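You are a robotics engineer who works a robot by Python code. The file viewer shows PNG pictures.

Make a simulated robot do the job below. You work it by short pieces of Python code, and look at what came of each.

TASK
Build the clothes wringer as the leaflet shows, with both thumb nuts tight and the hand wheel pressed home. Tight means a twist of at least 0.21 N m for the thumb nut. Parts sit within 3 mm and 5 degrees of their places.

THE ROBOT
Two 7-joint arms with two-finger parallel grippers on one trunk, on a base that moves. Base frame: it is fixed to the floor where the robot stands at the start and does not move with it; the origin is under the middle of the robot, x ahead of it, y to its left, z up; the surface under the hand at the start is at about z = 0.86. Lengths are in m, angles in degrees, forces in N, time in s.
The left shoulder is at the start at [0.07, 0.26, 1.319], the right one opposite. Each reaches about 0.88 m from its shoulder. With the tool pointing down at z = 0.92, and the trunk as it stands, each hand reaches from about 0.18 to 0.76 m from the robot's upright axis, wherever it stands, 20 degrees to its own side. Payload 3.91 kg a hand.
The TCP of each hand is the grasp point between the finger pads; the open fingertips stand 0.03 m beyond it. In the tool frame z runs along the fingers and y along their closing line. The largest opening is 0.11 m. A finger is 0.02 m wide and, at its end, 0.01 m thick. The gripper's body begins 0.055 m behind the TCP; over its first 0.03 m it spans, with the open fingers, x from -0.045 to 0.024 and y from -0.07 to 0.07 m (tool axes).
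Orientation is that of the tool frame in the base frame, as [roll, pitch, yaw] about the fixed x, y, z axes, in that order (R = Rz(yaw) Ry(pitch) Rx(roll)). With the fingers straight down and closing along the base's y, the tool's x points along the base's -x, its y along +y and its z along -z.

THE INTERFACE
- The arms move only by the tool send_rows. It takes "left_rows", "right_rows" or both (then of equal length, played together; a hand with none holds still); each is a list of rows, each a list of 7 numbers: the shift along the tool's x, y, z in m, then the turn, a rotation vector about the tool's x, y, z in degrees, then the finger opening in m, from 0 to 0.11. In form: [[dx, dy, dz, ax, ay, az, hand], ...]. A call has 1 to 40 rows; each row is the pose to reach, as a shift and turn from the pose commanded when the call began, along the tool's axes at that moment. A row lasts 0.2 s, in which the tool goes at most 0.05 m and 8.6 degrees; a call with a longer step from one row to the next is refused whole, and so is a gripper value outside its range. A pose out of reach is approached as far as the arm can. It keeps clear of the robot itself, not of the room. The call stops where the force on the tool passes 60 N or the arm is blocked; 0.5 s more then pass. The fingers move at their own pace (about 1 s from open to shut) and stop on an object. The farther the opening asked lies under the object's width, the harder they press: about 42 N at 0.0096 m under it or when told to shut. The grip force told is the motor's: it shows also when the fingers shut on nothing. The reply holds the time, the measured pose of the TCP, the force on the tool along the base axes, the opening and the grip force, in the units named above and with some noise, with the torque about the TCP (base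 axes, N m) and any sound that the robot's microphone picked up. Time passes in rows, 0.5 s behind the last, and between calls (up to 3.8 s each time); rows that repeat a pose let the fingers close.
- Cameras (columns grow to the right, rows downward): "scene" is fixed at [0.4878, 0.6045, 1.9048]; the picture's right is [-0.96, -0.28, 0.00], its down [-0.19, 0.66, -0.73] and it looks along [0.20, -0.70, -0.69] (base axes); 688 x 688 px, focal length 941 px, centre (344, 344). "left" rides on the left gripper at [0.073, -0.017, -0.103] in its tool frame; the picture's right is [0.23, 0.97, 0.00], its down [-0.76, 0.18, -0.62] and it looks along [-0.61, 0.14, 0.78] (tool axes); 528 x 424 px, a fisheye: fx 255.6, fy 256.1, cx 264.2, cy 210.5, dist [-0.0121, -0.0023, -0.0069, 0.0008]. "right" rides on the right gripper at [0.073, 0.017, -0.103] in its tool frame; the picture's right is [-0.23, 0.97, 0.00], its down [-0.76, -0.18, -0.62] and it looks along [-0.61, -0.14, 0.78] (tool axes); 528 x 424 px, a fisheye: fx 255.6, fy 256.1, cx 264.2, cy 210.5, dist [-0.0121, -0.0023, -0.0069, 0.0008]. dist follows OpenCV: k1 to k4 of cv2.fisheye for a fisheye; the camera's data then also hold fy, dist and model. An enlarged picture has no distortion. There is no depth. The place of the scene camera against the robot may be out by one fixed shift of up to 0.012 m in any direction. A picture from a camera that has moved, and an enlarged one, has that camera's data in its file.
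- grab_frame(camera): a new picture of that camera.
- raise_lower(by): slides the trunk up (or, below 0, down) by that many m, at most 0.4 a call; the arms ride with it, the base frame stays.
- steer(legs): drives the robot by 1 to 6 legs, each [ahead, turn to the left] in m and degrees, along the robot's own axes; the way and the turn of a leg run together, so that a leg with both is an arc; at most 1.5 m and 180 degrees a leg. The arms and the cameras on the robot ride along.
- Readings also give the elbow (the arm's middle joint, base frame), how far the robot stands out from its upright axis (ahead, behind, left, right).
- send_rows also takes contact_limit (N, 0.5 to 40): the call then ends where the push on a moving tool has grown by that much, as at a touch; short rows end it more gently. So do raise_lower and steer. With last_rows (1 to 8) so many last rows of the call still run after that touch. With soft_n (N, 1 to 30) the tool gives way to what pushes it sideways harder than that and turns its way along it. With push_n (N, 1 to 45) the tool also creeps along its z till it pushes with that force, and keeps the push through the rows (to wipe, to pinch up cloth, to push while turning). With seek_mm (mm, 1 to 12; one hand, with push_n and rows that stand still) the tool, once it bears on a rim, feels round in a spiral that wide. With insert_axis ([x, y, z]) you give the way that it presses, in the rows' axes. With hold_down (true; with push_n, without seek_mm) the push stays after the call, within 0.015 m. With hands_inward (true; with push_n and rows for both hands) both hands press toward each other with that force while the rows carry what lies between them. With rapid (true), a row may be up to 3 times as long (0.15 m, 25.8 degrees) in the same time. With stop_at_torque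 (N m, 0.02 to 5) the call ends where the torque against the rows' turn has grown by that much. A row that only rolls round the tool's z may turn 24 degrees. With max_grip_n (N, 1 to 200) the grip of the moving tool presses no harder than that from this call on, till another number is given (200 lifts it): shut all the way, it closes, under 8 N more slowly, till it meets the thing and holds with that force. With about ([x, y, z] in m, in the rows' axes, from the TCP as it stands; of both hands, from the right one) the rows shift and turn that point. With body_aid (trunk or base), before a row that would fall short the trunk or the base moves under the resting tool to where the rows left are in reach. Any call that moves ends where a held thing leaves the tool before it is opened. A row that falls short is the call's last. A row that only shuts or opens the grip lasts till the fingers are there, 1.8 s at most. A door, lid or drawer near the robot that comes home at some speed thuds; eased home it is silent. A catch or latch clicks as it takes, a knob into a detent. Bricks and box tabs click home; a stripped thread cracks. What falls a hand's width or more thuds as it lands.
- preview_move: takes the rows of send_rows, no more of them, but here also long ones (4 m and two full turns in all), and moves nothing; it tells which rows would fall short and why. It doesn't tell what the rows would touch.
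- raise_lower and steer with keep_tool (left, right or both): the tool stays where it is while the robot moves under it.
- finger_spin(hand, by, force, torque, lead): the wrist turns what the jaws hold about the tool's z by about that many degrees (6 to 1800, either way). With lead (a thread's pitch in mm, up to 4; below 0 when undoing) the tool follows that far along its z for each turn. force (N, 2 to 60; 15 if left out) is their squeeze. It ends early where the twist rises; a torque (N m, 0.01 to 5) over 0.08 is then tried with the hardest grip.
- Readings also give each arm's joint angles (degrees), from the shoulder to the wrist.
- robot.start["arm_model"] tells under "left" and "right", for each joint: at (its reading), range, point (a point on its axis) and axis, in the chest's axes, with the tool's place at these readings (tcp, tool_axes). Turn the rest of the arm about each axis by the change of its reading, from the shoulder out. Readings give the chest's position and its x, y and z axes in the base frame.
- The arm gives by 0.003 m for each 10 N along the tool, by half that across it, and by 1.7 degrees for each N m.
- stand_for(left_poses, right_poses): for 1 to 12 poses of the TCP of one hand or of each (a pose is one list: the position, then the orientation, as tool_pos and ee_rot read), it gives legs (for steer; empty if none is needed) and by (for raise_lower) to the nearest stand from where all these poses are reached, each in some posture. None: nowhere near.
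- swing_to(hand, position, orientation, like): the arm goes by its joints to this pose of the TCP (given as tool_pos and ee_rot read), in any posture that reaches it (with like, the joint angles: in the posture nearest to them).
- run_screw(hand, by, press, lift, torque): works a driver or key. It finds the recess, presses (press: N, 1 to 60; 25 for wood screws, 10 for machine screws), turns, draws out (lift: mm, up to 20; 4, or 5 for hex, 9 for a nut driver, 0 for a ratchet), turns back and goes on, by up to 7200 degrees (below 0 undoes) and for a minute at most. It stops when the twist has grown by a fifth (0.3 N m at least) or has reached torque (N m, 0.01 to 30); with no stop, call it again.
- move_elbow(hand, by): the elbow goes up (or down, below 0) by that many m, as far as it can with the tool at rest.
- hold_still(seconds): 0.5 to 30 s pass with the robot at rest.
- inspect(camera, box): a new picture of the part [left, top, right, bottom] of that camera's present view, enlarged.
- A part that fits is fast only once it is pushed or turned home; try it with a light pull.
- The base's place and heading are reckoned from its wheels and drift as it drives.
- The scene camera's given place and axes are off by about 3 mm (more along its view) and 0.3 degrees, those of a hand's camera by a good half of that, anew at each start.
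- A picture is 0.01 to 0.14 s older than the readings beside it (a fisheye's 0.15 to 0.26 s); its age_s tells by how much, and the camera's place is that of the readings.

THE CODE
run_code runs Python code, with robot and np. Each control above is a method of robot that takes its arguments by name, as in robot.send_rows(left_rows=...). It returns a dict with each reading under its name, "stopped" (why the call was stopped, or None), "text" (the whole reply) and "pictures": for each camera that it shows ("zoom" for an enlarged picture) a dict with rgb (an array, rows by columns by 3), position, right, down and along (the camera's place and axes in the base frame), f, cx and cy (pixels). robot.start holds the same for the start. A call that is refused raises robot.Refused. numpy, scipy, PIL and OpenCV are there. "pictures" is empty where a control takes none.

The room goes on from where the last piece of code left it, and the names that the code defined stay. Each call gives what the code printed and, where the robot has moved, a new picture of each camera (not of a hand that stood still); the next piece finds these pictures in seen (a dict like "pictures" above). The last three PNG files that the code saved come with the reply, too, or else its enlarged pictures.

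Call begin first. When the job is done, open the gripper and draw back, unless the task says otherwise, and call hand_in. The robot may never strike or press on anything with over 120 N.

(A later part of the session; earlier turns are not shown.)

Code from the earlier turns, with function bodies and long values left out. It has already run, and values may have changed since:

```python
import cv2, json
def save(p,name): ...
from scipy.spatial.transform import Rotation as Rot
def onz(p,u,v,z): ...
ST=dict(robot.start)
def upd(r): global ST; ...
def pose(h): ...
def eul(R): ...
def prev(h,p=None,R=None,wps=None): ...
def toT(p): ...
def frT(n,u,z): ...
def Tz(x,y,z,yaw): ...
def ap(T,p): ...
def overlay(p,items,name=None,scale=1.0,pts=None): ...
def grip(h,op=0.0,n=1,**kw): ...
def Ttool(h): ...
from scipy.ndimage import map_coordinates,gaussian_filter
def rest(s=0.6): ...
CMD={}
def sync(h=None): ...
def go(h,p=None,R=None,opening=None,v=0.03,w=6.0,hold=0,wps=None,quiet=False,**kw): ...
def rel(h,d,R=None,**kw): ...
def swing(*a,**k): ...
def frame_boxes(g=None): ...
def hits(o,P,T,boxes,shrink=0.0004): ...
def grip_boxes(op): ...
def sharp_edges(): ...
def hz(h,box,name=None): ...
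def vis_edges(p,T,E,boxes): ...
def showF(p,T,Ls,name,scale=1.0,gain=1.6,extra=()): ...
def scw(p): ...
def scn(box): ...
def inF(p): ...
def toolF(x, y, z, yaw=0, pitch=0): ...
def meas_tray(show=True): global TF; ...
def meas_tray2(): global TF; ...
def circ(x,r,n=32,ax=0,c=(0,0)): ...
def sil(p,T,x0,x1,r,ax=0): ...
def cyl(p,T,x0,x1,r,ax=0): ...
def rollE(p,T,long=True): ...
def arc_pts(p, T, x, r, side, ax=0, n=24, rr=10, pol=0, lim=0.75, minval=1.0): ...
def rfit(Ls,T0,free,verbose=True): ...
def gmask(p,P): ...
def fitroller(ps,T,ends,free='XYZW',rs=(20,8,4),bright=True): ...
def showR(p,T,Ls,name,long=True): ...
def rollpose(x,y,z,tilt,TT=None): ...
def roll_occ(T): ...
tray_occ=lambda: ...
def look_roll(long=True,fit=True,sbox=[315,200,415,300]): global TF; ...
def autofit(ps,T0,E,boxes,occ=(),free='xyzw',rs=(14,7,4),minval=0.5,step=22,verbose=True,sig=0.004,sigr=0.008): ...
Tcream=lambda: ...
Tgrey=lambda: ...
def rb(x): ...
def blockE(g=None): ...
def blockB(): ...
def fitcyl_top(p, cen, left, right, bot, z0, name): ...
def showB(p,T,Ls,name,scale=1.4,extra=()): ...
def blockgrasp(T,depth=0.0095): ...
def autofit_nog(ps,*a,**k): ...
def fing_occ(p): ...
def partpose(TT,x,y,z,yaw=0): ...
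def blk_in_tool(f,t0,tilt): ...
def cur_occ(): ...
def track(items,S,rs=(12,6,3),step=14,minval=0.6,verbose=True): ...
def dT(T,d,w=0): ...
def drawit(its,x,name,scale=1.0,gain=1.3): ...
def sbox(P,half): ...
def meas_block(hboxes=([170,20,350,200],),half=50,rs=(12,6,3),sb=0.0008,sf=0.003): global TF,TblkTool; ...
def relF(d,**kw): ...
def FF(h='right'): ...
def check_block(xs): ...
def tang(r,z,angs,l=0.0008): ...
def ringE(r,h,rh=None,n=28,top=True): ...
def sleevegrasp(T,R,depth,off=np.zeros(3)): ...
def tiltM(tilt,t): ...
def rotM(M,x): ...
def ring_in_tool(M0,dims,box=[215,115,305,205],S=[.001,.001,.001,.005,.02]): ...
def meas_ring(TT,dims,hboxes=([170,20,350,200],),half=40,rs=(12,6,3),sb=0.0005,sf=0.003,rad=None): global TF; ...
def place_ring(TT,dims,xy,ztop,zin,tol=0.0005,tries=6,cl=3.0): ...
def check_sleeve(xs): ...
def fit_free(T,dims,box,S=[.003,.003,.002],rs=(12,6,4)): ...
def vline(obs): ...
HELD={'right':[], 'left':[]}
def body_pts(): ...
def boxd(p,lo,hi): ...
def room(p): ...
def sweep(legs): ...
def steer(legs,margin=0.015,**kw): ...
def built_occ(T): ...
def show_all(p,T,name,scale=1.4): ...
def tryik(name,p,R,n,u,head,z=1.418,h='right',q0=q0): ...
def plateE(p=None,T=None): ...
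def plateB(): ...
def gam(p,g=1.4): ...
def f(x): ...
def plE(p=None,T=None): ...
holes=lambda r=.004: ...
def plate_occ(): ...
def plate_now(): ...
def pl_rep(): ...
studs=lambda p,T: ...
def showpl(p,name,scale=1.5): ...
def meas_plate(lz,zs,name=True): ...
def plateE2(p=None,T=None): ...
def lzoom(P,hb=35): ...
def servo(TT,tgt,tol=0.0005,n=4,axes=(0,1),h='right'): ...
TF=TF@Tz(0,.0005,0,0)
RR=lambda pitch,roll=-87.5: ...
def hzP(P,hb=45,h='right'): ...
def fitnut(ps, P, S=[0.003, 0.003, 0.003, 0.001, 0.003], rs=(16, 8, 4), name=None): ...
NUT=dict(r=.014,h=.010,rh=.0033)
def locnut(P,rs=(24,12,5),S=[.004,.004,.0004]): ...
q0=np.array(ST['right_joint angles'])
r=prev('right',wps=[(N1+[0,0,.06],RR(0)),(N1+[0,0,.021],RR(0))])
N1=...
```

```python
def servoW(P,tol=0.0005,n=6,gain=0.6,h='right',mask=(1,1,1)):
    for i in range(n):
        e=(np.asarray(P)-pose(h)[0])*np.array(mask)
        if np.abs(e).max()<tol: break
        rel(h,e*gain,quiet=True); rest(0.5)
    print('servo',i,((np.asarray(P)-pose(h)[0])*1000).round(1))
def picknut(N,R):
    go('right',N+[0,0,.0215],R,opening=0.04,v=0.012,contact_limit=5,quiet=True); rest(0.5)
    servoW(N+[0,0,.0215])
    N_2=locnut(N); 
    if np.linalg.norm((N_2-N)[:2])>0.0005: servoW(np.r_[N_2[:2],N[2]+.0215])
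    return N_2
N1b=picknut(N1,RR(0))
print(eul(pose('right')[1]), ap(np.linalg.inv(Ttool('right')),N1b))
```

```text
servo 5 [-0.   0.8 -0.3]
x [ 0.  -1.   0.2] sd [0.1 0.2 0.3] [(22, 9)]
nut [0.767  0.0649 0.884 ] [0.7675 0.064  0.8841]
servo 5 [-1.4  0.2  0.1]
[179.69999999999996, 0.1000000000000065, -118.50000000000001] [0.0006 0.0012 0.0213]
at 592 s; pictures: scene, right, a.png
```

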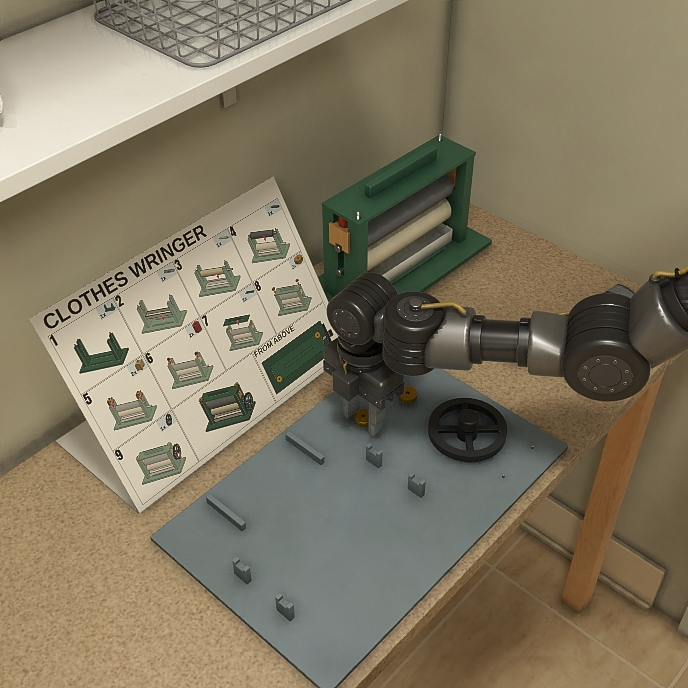

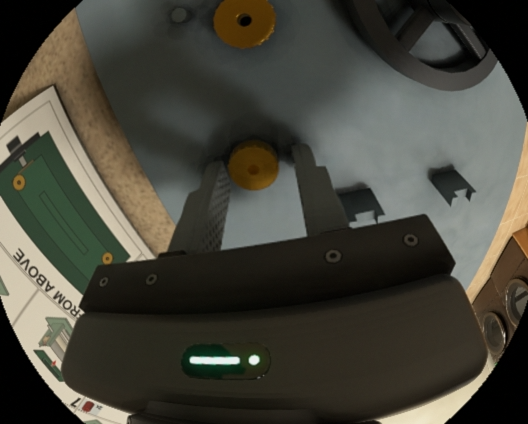

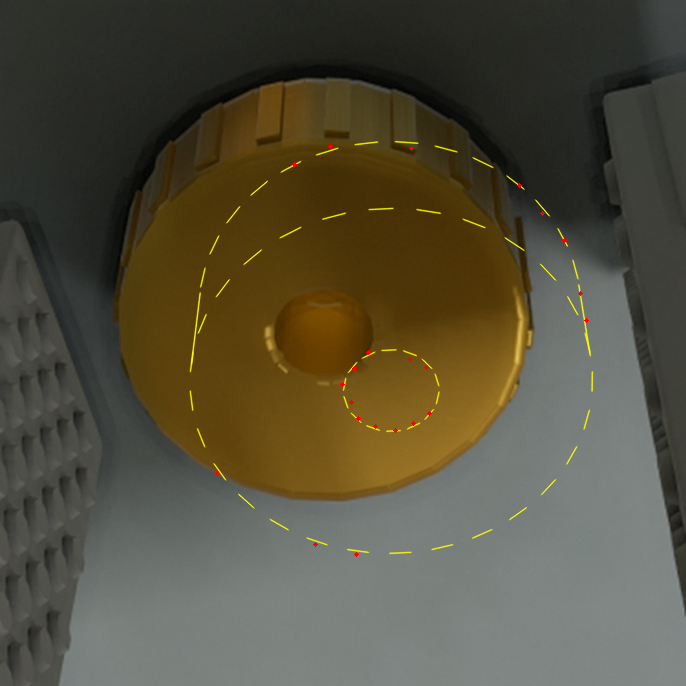

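```python
def nutblob(f):
    im=gaussian_filter(f['rgb'].astype(float),(1.5,1.5,0)); m=((im[...,0]-im[...,2])/(im[...,0]+im[...,2]+8)>0.33)
    m=cv2.morphologyEx(m.astype(np.uint8),cv2.MORPH_OPEN,np.ones((5,5)))
    n,lab,st,ce=cv2.connectedComponentsWithStats(m); k=1+np.argmax(st[1:,4]); ys,xs=np.where(lab==k); return np.c_[xs,ys].mean(0)
def locnut(P,rs=(12,6,4),S=[.004,.004,.0003],hb=40):
    f=hzP(P,hb); c=nutblob(f)
    P1=onz(f,c[0],c[1],P[2]-NUT['h']/2)+[0,0,NUT['h']/2]; T0=Tz(*(P1-[0,0,NUT['h']]),0)
    it=dict(p=f,T=lambda x:dT(T0,x),E=ringE(**NUT),minlen=2,occ=lambda x:[fing_occ(f)])
    x=track([it],S,rs=rs); drawit([it],x,'a.png',1.3,1.2); P2=P1+x; print('nut',toT(P1),toT(P2),'in tool',(ap(np.linalg.inv(f['T']),P2)*1000).round(1)); return P2
N1b=locnut(N1)
servoW(np.r_[N1b[:2],N1[2]+.0215],gain=0.5,tol=0.0006)
N1b=locnut(N1)
```

```text
x [-0.1  0.1  0.4] sd [0.1 0.1 0.2] [(54, 44)]
nut [0.7714 0.0594 0.884 ] [0.7713 0.0595 0.8844] in tool [ 4.9 -2.8 21. ]
servo 5 [-0.7 -0.4  0.1]
x [-0.   0.2  0.2] sd [0.1 0.1 0.2] [(48, 39)]
nut [0.7708 0.0591 0.884 ] [0.7707 0.0592 0.8841] in tool [ 1.   0.9 21.3]
at 598 s; pictures: scene, right, a.png
```

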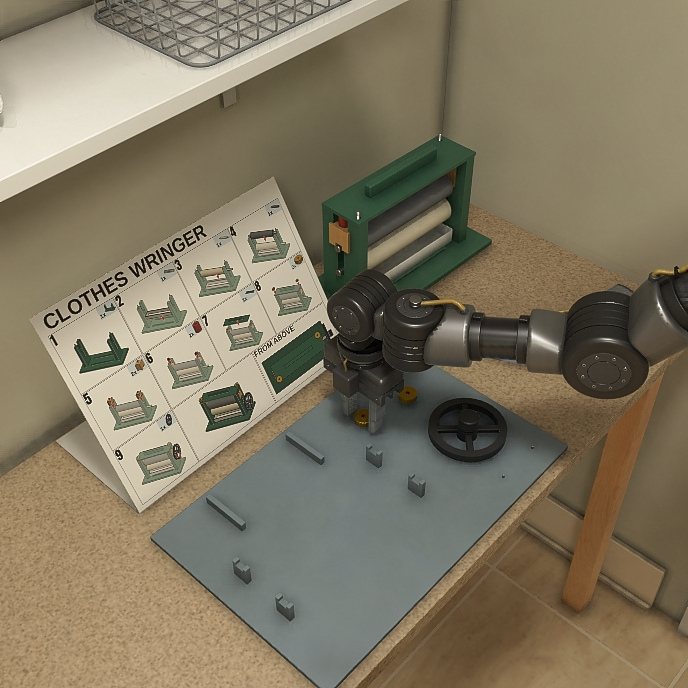

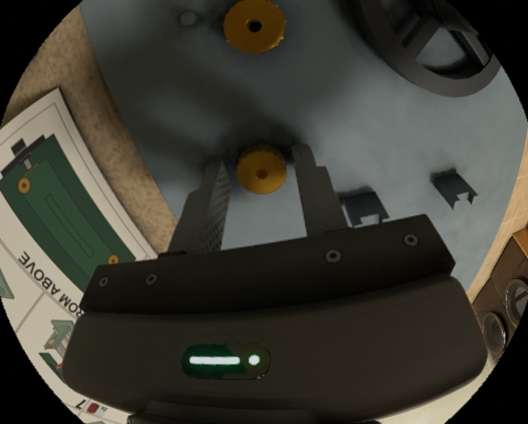

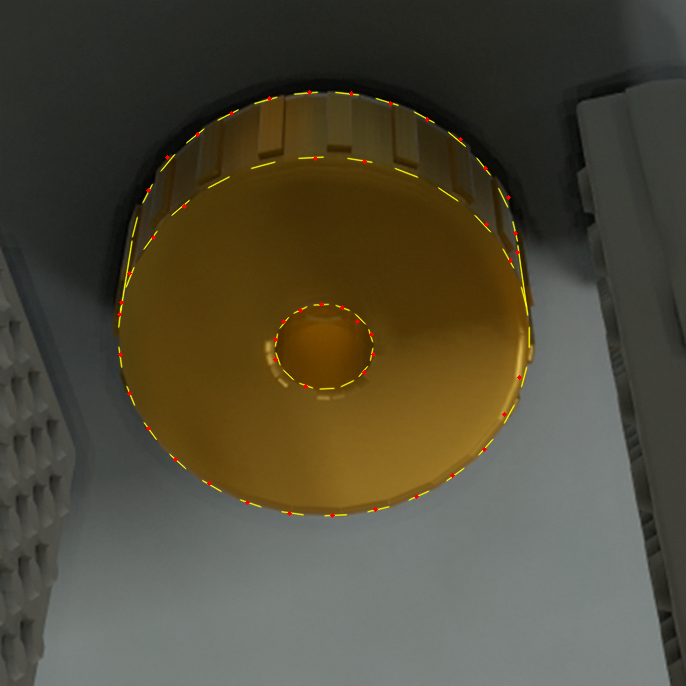

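```python
for i in range(4):
    e=ap(np.linalg.inv(Ttool('right')),N1b); print((e*1000).round(1))
    if abs(e[0])<0.0004 and abs(e[1])<0.001: break
    rel('right',pose('right')[1]@np.array([e[0],e[1],0])*0.5,quiet=True); rest(0.5)
grip('right',0.0,2,max_grip_n=20); rest(0.5)
N1c=locnut(N1)
rel('right',[0,0,.04],v=0.008); rest(0.6)
M0=np.eye(4); M0[:3,:3]=np.diag([1,-1,-1]); M0[:3,3]=[0,0,.0313]
TTn=ring_in_tool(M0,NUT,box=[220,125,305,210],S=[.001,.001,.0007,.005,.02])
```

```text
[ 1.   0.9 21.3]
[-1.   0.3 21.3]
[-0.4 -1.5 21.3]
[-0.2 -1.3 21.2]
right t 603.3 pos [0.7168, -0.2865, 0.9055] rot [179.7, 0.0, -118.5] F [0.6, 0.1, 0.3] T [0.0, -0.01, 0.02] op 0.0269 gf 20.1 stop None
   >> right joints allow a turn about the tool's z of: [360.0, -260.0] | stops so far: 1, the hardest at 63 N
x [-0.3  0.1  0.7] sd [0.1 0.1 0.2] [(42, 33)]
nut [0.77   0.0586 0.884 ] [0.7696 0.0586 0.8846] in tool [ 0.7 -0.2 20.8]
right t 605.3 pos [0.7178, -0.2865, 0.9452] rot [179.7, 0.0, -118.5] F [1.3, -0.5, -1.0] T [0.02, 0.0, 0.03] op 0.0269 gf 19.8 stop None
   >> right joints allow a turn about the tool's z of: [360.0, -200.0] | stops so far: 1, the hardest at 63 N
x [ 0.8 -0.2 -0.7  0.3 -1.2] sd [0.1 0.1 0.2 4.3 5.6] [(40, 35)]
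in tool [ 0.0008 -0.0002  0.0306] axis [ 0.0012  0.0003 -1.    ]
at 606 s; pictures: scene, right, a.png
```

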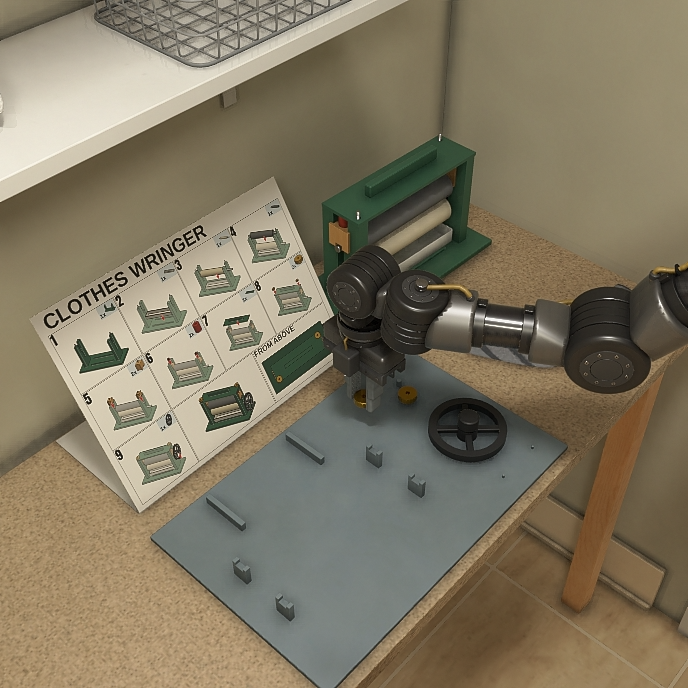

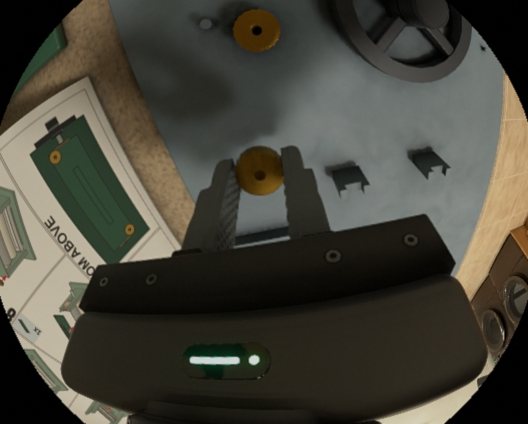

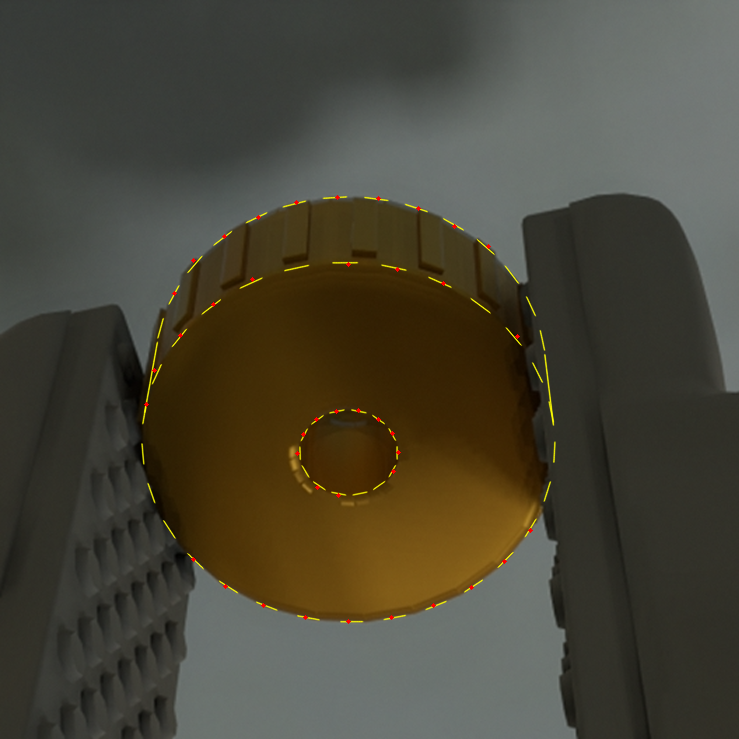

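```python
HELD['right']=[((0,0,.025),.015)]
W=[(frT(.78,-.03,1.0),RR(8)),(frT(.82,-.11,1.10),RR(20)),(frT(.88,-.11,1.125),RR(12)),(ap(TF,[-.155,-.028,.252]),RR(0))]
r=prev('right',wps=W)
if 'every' in r['text']:
    go('right',wps=W,v=0.025); rest(0.7); print(ST['right_joint angles'])
    f1=hz('right',[130,0,400,230]); f2=hzP(ap(TF,[-.13,-.028,.2]),45)
    Tpl=TF@Tz(0,0,.191,0)
    showF(f1,TF,[],'a.png',scale=1.5,gain=1.4,extra=[(Tpl,vis_edges(f1,Tpl,plateE(),plateB())+holes(),(0,255,255)),(TF,studs(f1,TF),(255,0,0))])
    showF(f2,TF,[],'b.png',scale=1.5,gain=1.4,extra=[(Tpl,vis_edges(f2,Tpl,plateE(),plateB())+holes(),(0,255,255)),(TF,studs(f2,TF),(255,0,0))])
```

```text
every row is in reach
right t 610.0 pos [0.8028, -0.5029, 1.114] rot [-179.9, 0.1, -118.8] F [-0.4, 0.1, -0.6] T [-0.01, 0.04, -0.01] op 0.0269 gf 20.5 stop None
   >> right joints allow a turn about the tool's z of: [280.0, -120.0] | stops so far: 1, the hardest at 63 N
[65.4, 13.6, 4.0, 31.5, 14.2, -97.8, -93.7]
at 611 s; pictures: scene, right, a.png, b.png
```

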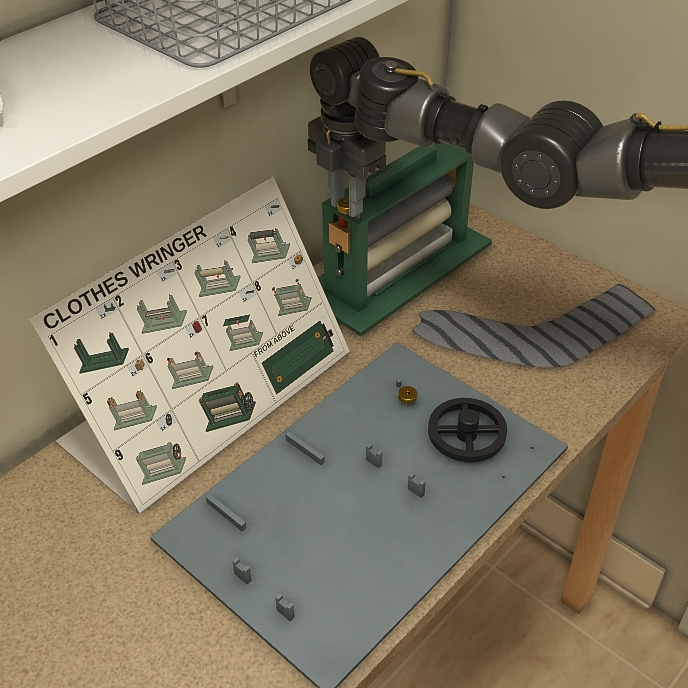

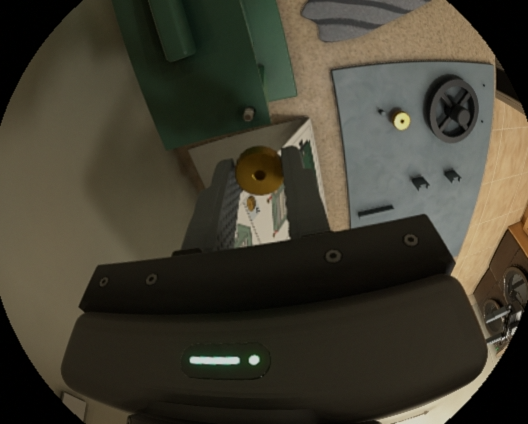

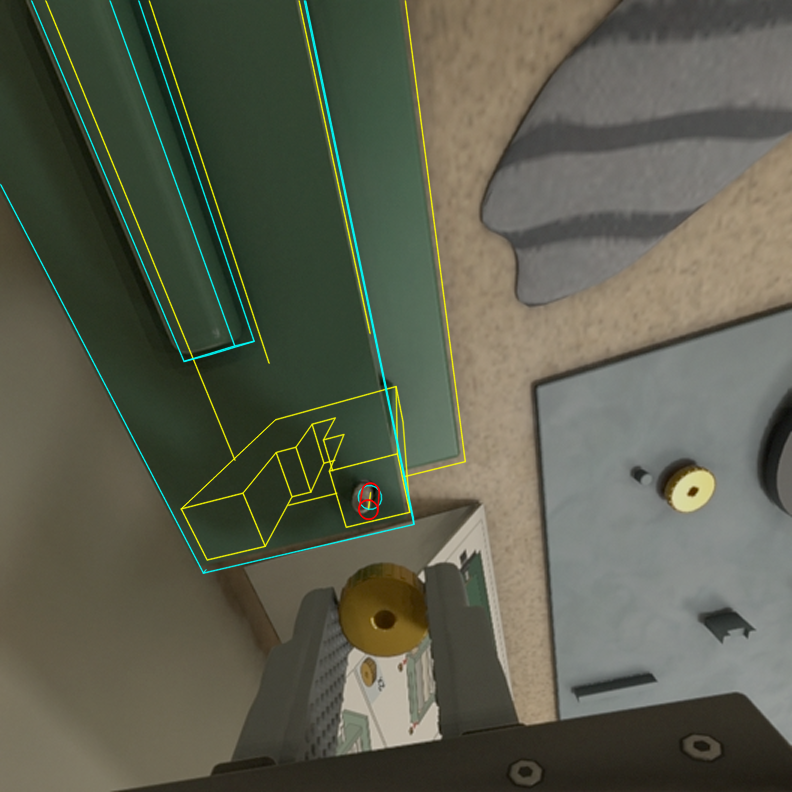

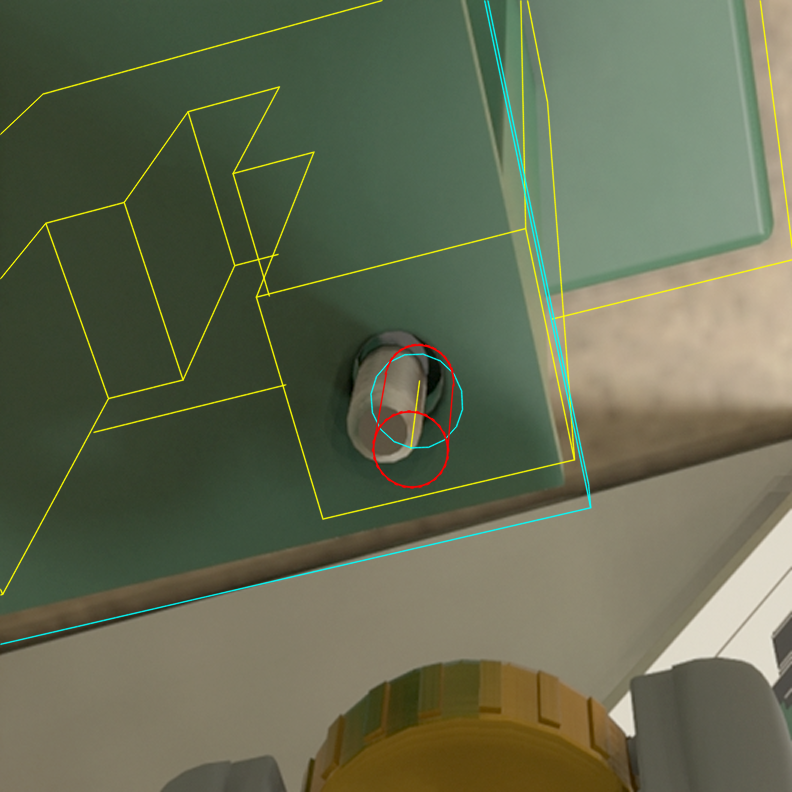

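```python
zt=TF[2,3]+.2035
SL=onz(f2,384.5/1.5,430/1.5,zt); print(inF(SL))
TF[:2,3]+=(SL-ap(TF,[-.13,-.028,.2035]))[:2]
go('right',ap(TF,[-.152,-.028,.2035+.0306+.004]),RR(0),v=0.01,quiet=True); rest(0.7)
f3=hzP(ap(TF,[-.135,-.028,.2]),32)
def showstud(f,name,scale=1.5,TT=None):
    it=[(TF,studs(f,TF),(255,0,0))]
    if TT is not None: Tn_=Ttool('right')@TT; it.append((Tn_,ringE(**NUT)(f,Tn_),(0,255,255)))
    overlay(gam(f,1.4),it,name,scale=scale)
showstud(f3,'a.png')
zs=scn(sbox(ap(TF,[-.14,-.028,.21]),40)); showstud(zs,'b.png',1.2,TTn)
```

```text
[-0.1281 -0.0264  0.2035]
at 612 s; pictures: scene, right, a.png, b.png
```

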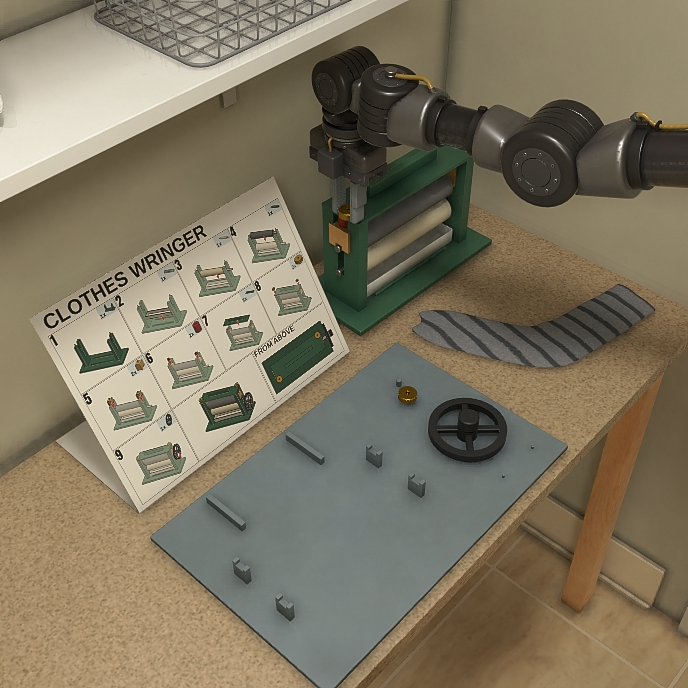

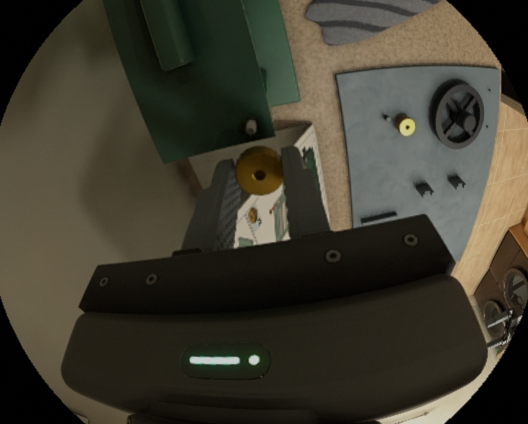

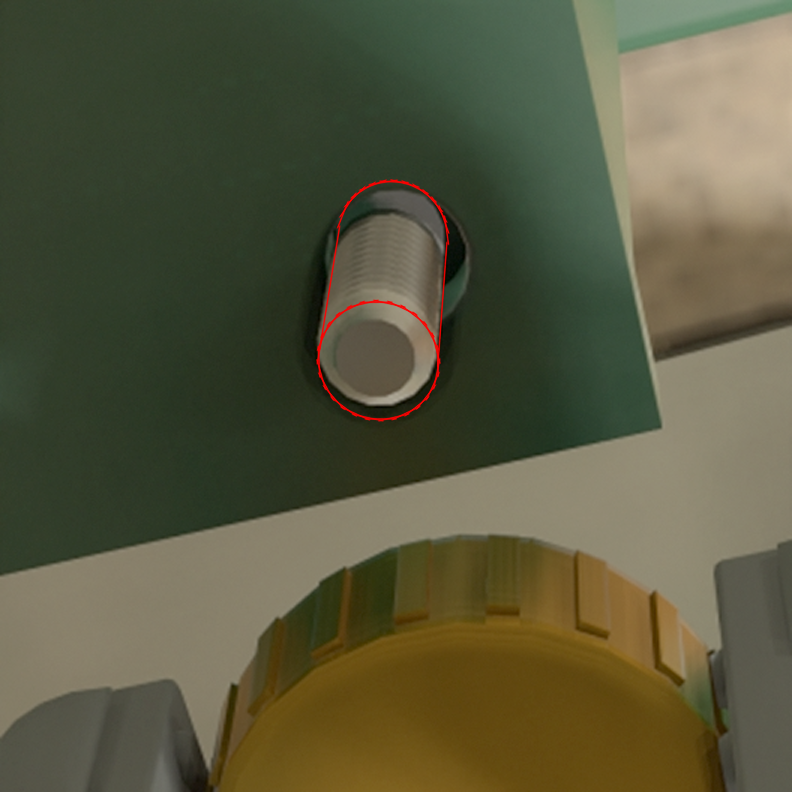

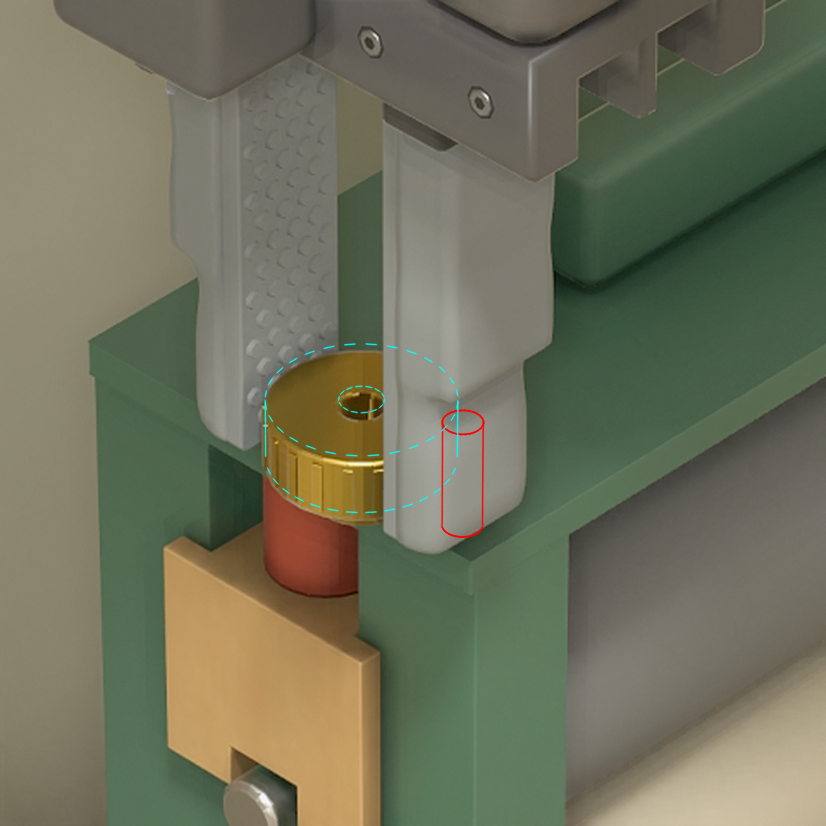

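```python
TF[:2,3]+=(onz(f3,375/1.5,357.5/1.5,zt+.001)-ap(TF,[-.13,-.028,.2035]))[:2]; TF[2,3]+=.001
def nut_now(): return np.linalg.inv(TF)@Ttool('right')@TTn
def nrep(sx):
    M=nut_now(); d=M[:3,3]-[sx*.13,sx*.028,.191]; print('nut off stud',(d[:2]*1000).round(1),'bottom over plate',(d[2]*1000).round(1),'axis',M[:3,2].round(3),'F',(TF[:3,:3].T@np.array(ST['right_force'])).round(1),'Tq',(TF[:3,:3].T@np.array(ST['right_ft_torque'])).round(2)); return d
def nservo(sx,z,tol=.0005,n=7):
    for i in range(n):
        e=np.array([sx*.13,sx*.028,z])-nut_now()[:3,3]
        if np.abs(e[:2]).max()<tol and abs(e[2])<.001: break
        relF(e*0.5,quiet=True); rest(0.5)
    nrep(sx)
go('right',CMD['right'][0]+TF[:3,:3]@(np.array([-.13,-.028,.2065])-nut_now()[:3,3]),v=0.008,quiet=True); rest(0.6); nrep(-1)
nservo(-1,.2055)
r=relF([0,0,-.005],v=0.0006,contact_limit=2); rest(0.5); nrep(-1)
f3=hzP(ap(TF,[-.13,-.028,.205]),40); showstud(f3,'a.png',1.3,TTn)
zs=scn(sbox(ap(TF,[-.13,-.028,.205]),40)); showstud(zs,'b.png',1.2,TTn)
```

```text
nut off stud [-5.3 -0.2] bottom over plate 16.2 axis [0.013 0.001 1.   ] F [-7.9 -1.4  0.1] Tq [-0.01  0.28 -0.01]
nut off stud [-1.2 -0.1] bottom over plate 14.6 axis [ 0.015 -0.002  1.   ] F [-8.2 -0.9  7.8] Tq [-0.05  0.3   0.  ]
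right t 622.3 pos [0.7934, -0.5271, 1.0984] rot [-179.8, 1.0, -118.5] F [2.8, 1.9, 0.5] T [0.06, -0.09, 0.0] op 0.0257 gf 19.9 stop stopped in row 4 (right hand): the force on the tool changed by as much as was asked; the commanded pose now lies on the row's line, as far along as the tool got
   >> right joints allow a turn about the tool's z of: [280.0, -110.0] | stops so far: 1, the hardest at 63 N | stopped in row 4 (right hand): the force on the tool changed by as much as was asked; the commanded pose now lies on the row's line, as far along as the tool got
nut off stud [-1.2  1.6] bottom over plate 15.5 axis [ 0.017 -0.004  1.   ] F [-3.4  0.2  0.9] Tq [-0.01  0.08  0.02]
at 623 s; pictures: scene, right, a.png, b.png
```

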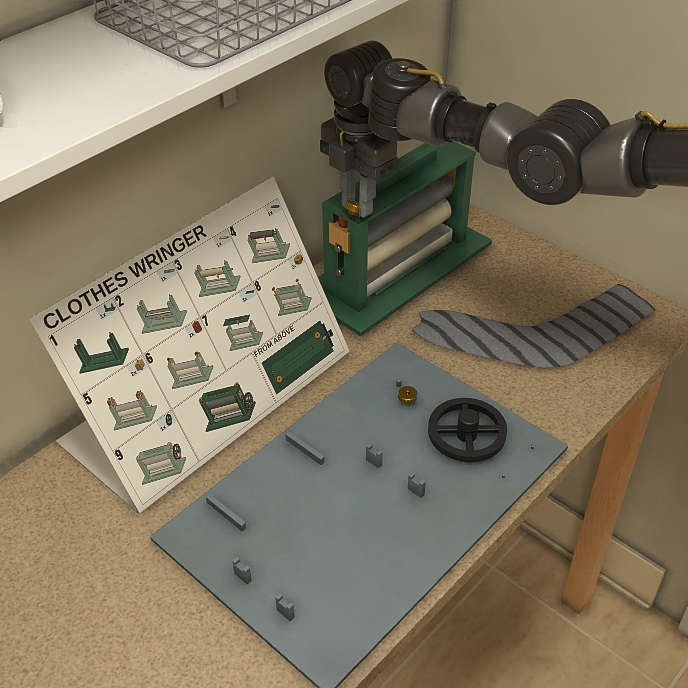

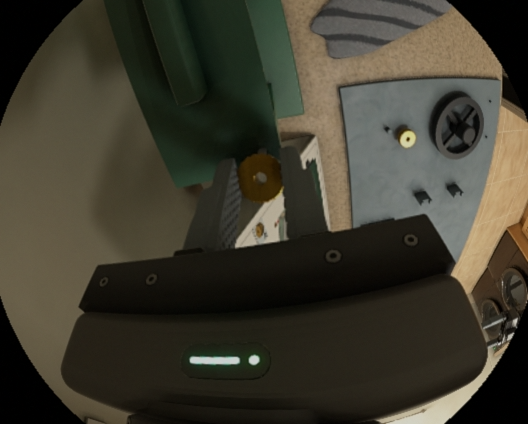

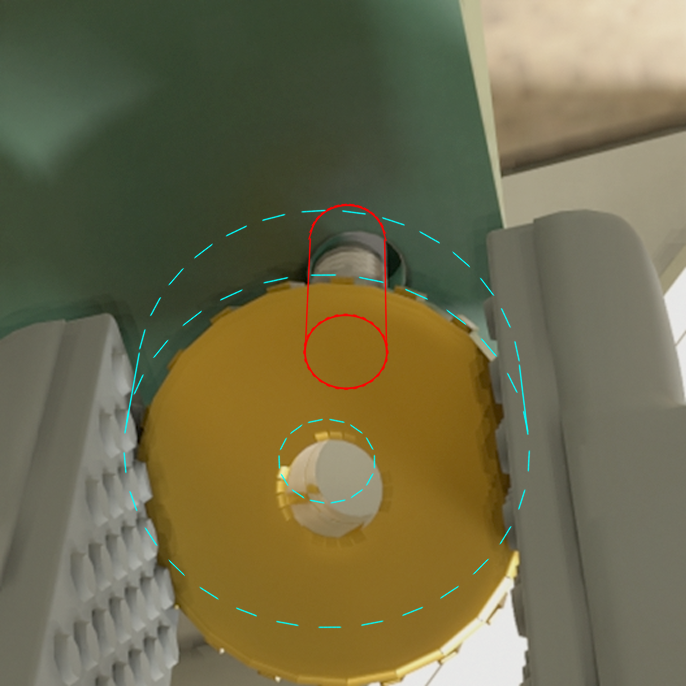

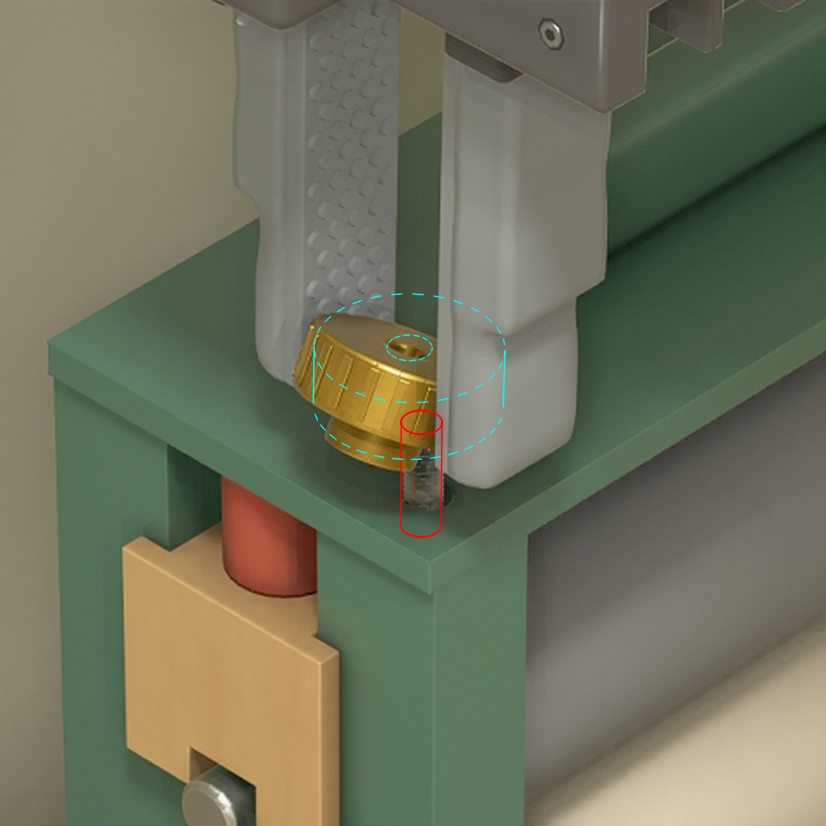

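```python
relF([-.002,0,.016],v=0.003); rest(0.6)
zs=scn(sbox(ap(TF,[-.13,-.028,.215]),40)); save(gam(zs,1.2),'b.png')
M0=rotM(TTn,np.array([-.003,0,0,0,0])); M0[:3,:3]=Rot.from_euler('y',-27,degrees=True).as_matrix()@M0[:3,:3]
f=hz('right',[220,130,305,215]); Tn_=f['T']@M0
overlay(gam(f),[(Tn_,ringE(**NUT)(f,Tn_),(0,255,255))],'a.png',1.4); print(M0.round(3))
```

```text
right t 624.5 pos [0.7946, -0.5277, 1.1121] rot [-179.8, 0.8, -118.5] F [0.1, -1.2, -0.7] T [-0.02, -0.04, 0.01] op 0.0257 gf 20.0 stop None
   >> right joints allow a turn about the tool's z of: [280.0, -120.0] | stops so far: 1, the hardest at 63 N
[[ 0.89   0.     0.455 -0.002]
 [-0.    -1.     0.    -0.   ]
 [ 0.455 -0.    -0.89   0.031]
 [ 0.     0.     0.     1.   ]]
at 625 s; pictures: scene, right, b.png, a.png
```

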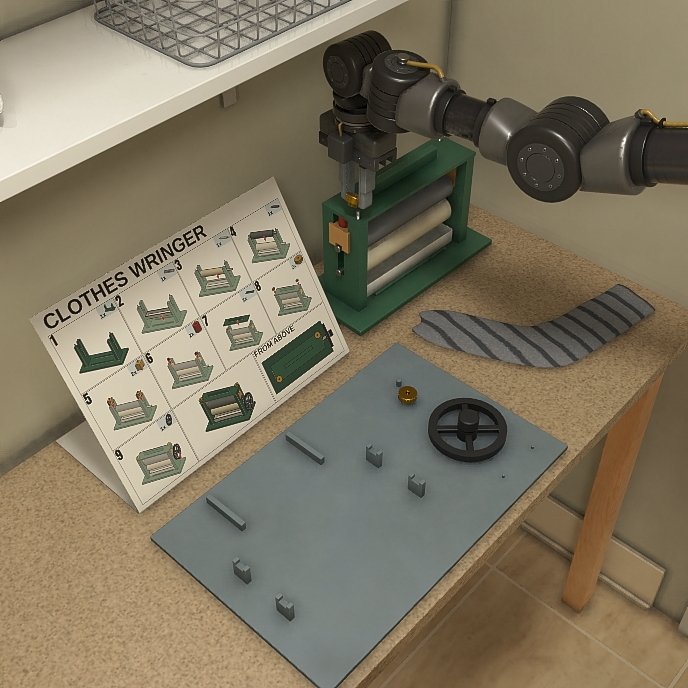

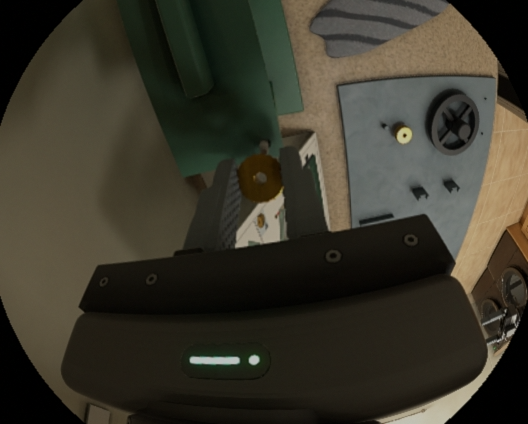

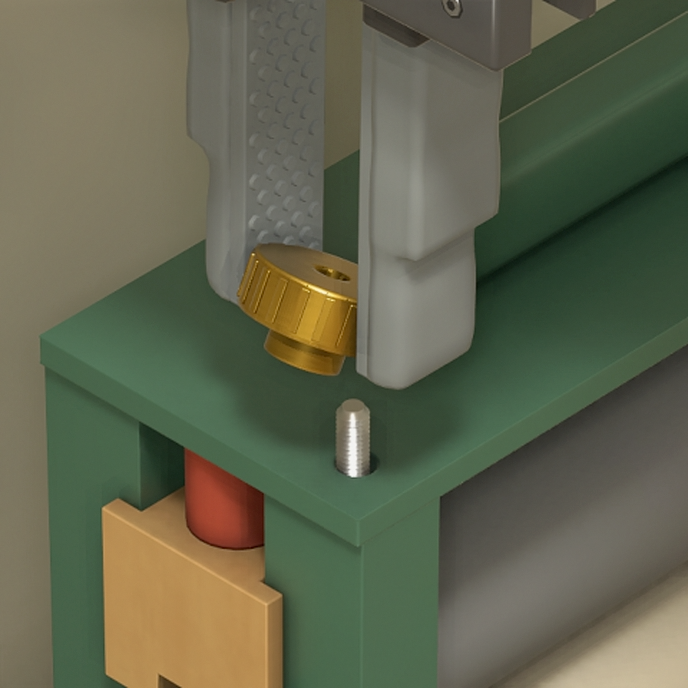

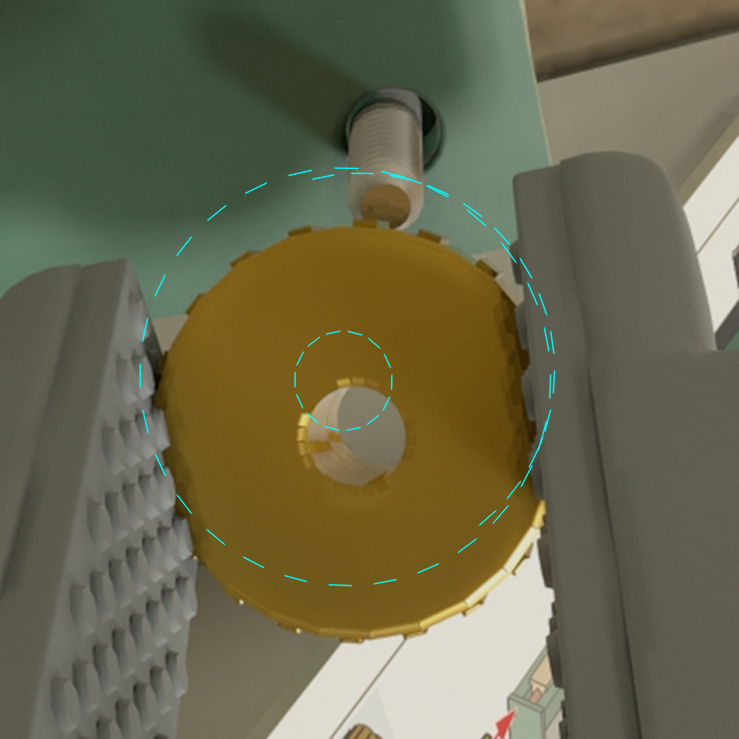

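```python
TTt=M0.copy(); TTt[:3,3]=[-.0058,0,.0325]
def rotY(R,d): return R@Rot.from_euler('y',d,degrees=True).as_matrix()
Rlev=rotY(RR(0),24); print((Rlev@TTt[:3,2]).round(3))
Pn=frT(.772,.055,.874)
def toolfor(P,R,TT): return P-R@TT[:3,3]
W=[(pose('right')[0]+[0,0,.008],None),(frT(.88,-.11,1.125),RR(12)),(frT(.82,-.11,1.10),RR(20)),(frT(.78,-.03,1.0),RR(8)),(toolfor(Pn+[0,0,.03],Rlev,TTt),Rlev)]
r=prev('right',wps=W+[(toolfor(Pn,Rlev,TTt),Rlev)])
if 'every' in r['text']:
    go('right',wps=W,v=0.02,w=4); rest(0.6); print(ST['right_joint angles'])
    zs=scn(sbox(Pn+[0,0,.03],40)); Tn_=Ttool('right')@TTt; overlay(gam(zs,1.2),[(Tn_,ringE(**NUT)(zs,Tn_),(0,255,255))],'b.png')
```

```text
[-0.026 -0.047  0.999]
every row is in reach
right t 630.4 pos [0.7198, -0.2899, 0.9339] rot [179.9, -24.3, -118.7] F [0.4, -0.3, -0.8] T [0.03, 0.0, 0.0] op 0.0257 gf 19.5 stop None
   >> right joints allow a turn about the tool's z of: [270.0, -170.0] | stops so far: 1, the hardest at 63 N
[44.2, -0.5, -30.4, 42.7, 16.9, -101.0, -62.8]
at 631 s; pictures: scene, right, b.png
```

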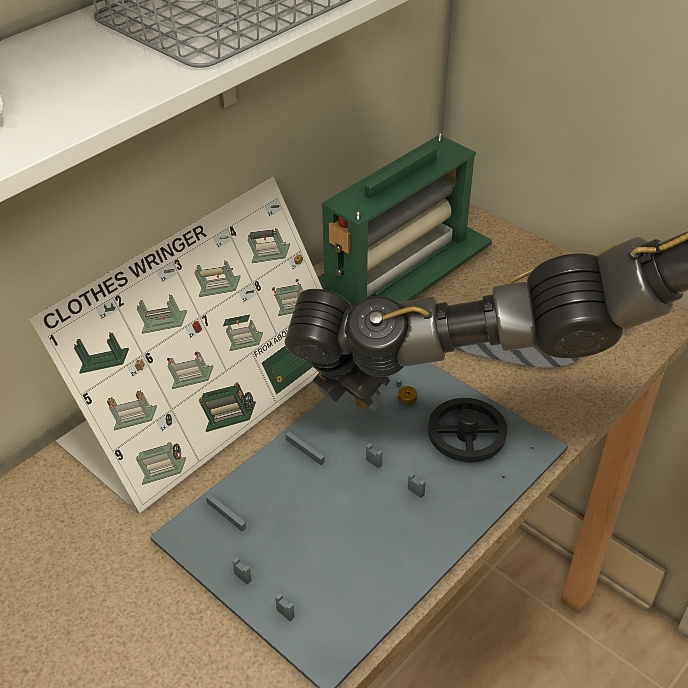

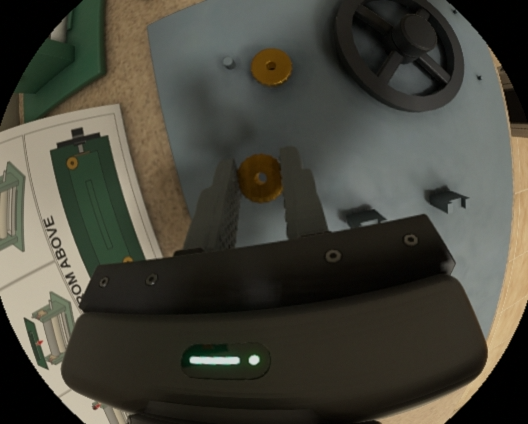

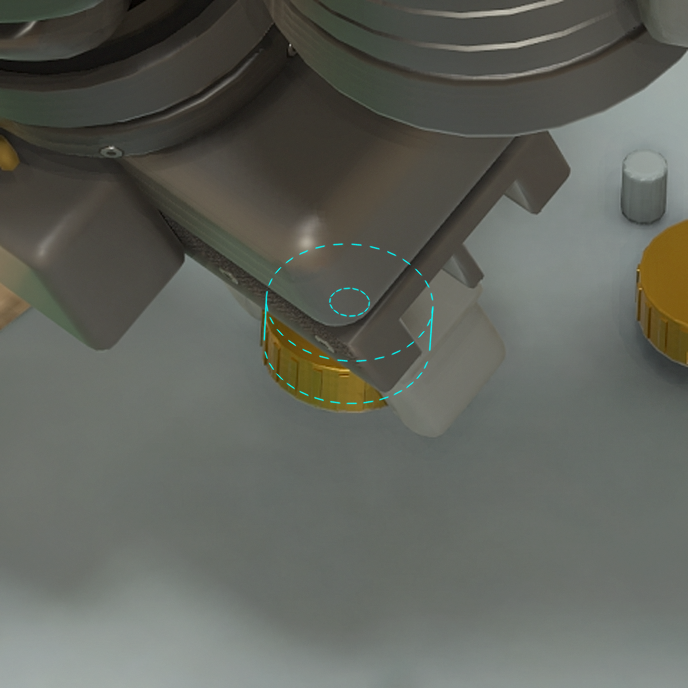

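```python
rel('right',[0,0,-.022],v=0.008,quiet=True)
r=rel('right',[0,0,-.013],v=0.001,contact_limit=1.5); rest(0.5); print((Ttool('right')@TTt)[:3,3],ST['right_force'])
grip('right',0.045,1)
rel('right',[0,0,.025],v=0.01,quiet=True)
go('right',Pn+[0,0,.06],RR(0),quiet=True); rest(0.6)
N1=locnut(Pn+[0,0,.01])
```

```text
right t 634.7 pos [0.7207, -0.2874, 0.9044] rot [179.9, -24.3, -118.6] F [0.2, -0.6, -0.5] T [-0.01, 0.0, 0.0] op 0.0257 gf 20.1 stop stopped in row 10 (right hand): the force on the tool changed by as much as was asked; the commanded pose now lies on the row's line, as far along as the tool got
   >> right joints allow a turn about the tool's z of: [250.0, -160.0] | stops so far: 1, the hardest at 63 N | stopped in row 10 (right hand): the force on the tool changed by as much as was asked; the commanded pose now lies on the row's line, as far along as the tool got
[ 0.7169 -0.2946  0.8724] [-0.1, 1.0, 0.6]
right t 635.9 pos [0.7209, -0.2875, 0.9042] rot [179.9, -24.4, -118.7] F [-0.1, 0.3, -0.5] T [0.0, 0.0, 0.01] op 0.0457 gf 0.2 stop None
   >> right joints allow a turn about the tool's z of: [250.0, -160.0] | stops so far: 1, the hardest at 63 N
x [-0.2 -0.1  0.5] sd [0.1 0.1 0.2] [(53, 40)]
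nut [0.7731 0.0552 0.884 ] [0.7729 0.055  0.8845] in tool [ 0.2 -1.3 50.7]
at 639 s; pictures: scene, right, a.png
```

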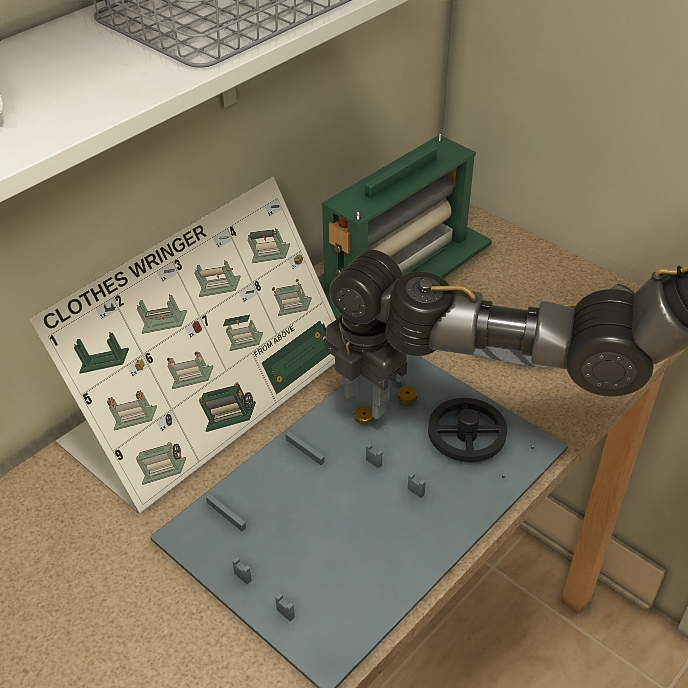

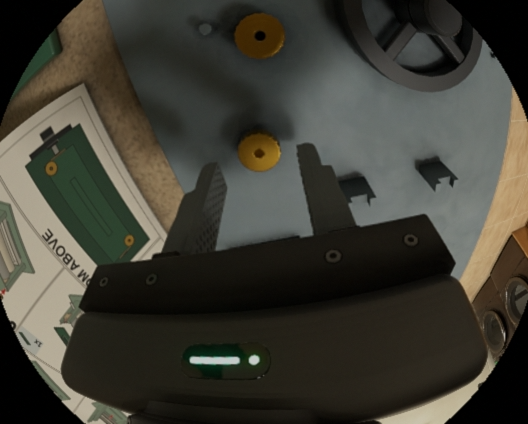

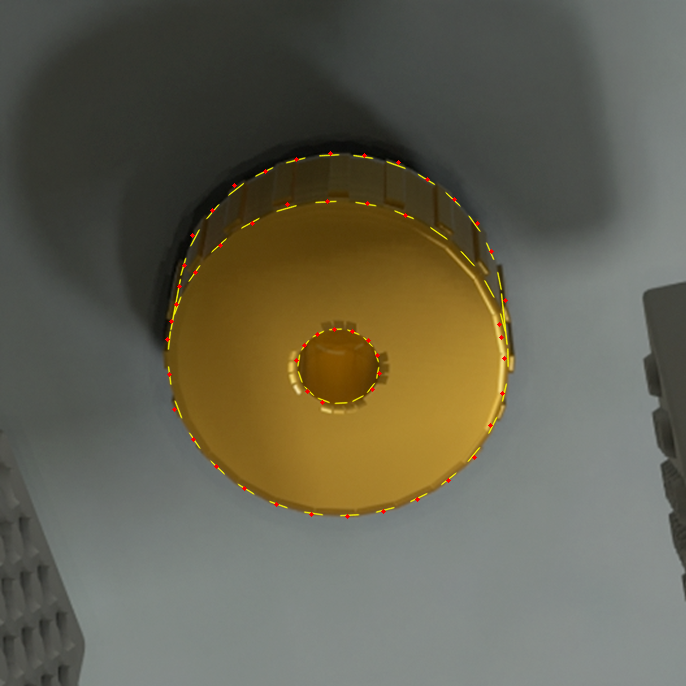

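```python
def picknut(N,R,dz=.018):
    go('right',N+[0,0,dz],R,opening=0.04,v=0.01,contact_limit=5,quiet=True); rest(0.5)
    N2_=locnut(N)
    for i in range(7):
        e=ap(np.linalg.inv(Ttool('right')),np.r_[N2_[:2],N[2]])-[0,0,dz]; print((e*1000).round(1),end=' ')
        if abs(e[0])<0.0005 and abs(e[1])<0.0012 and abs(e[2])<.001: break
        rel('right',pose('right')[1]@e*0.4,quiet=True); rest(0.5)
    grip('right',0.0,2,max_grip_n=25); rest(0.5)
    rel('right',[0,0,.04],v=0.008); rest(0.6)
    M0=np.eye(4); M0[:3,:3]=np.diag([1,-1,-1]); M0[:3,3]=[0,0,dz+.01]
    return ring_in_tool(M0,NUT,box=[220,125,305,210],S=[.001,.001,.0007,.005,.02])
TTn=picknut(N1-[0,0,.0003],RR(0))
```

```text
x [-0.   0.1  0.2] sd [0.1 0.1 0.2] [(52, 42)]
nut [0.7733 0.0545 0.8842] [0.7733 0.0545 0.8844] in tool [ 1.9  0.2 18.5]
[1.9 0.2 0.7] [ 1.4 -0.5 -0.7] [-0.6 -0.6 -1.1] [ 0.2 -0.9  0.2] right t 645.1 pos [0.7175, -0.2918, 0.9021] rot [180.0, -0.1, -118.7] F [-0.2, -0.7, 0.2] T [0.03, -0.03, -0.01] op 0.0253 gf 24.6 stop None
   >> right joints allow a turn about the tool's z of: [360.0, -250.0] | stops so far: 1, the hardest at 63 N
right t 647.0 pos [0.7168, -0.2938, 0.9412] rot [180.0, -0.1, -118.7] F [0.4, -0.8, -0.8] T [0.0, 0.0, 0.01] op 0.0253 gf 23.5 stop None
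   >> right joints allow a turn about the tool's z of: [360.0, -200.0] | stops so far: 1, the hardest at 63 N
x [ 0.3 -0.2 -0.2 -0.6  7.7] sd [0.2 0.1 0.2 4.4 5.1] [(37, 36)]
in tool [ 0.0003 -0.0002  0.0278] axis [-0.0077 -0.0006 -1.    ]
at 648 s; pictures: scene, right, a.png
```

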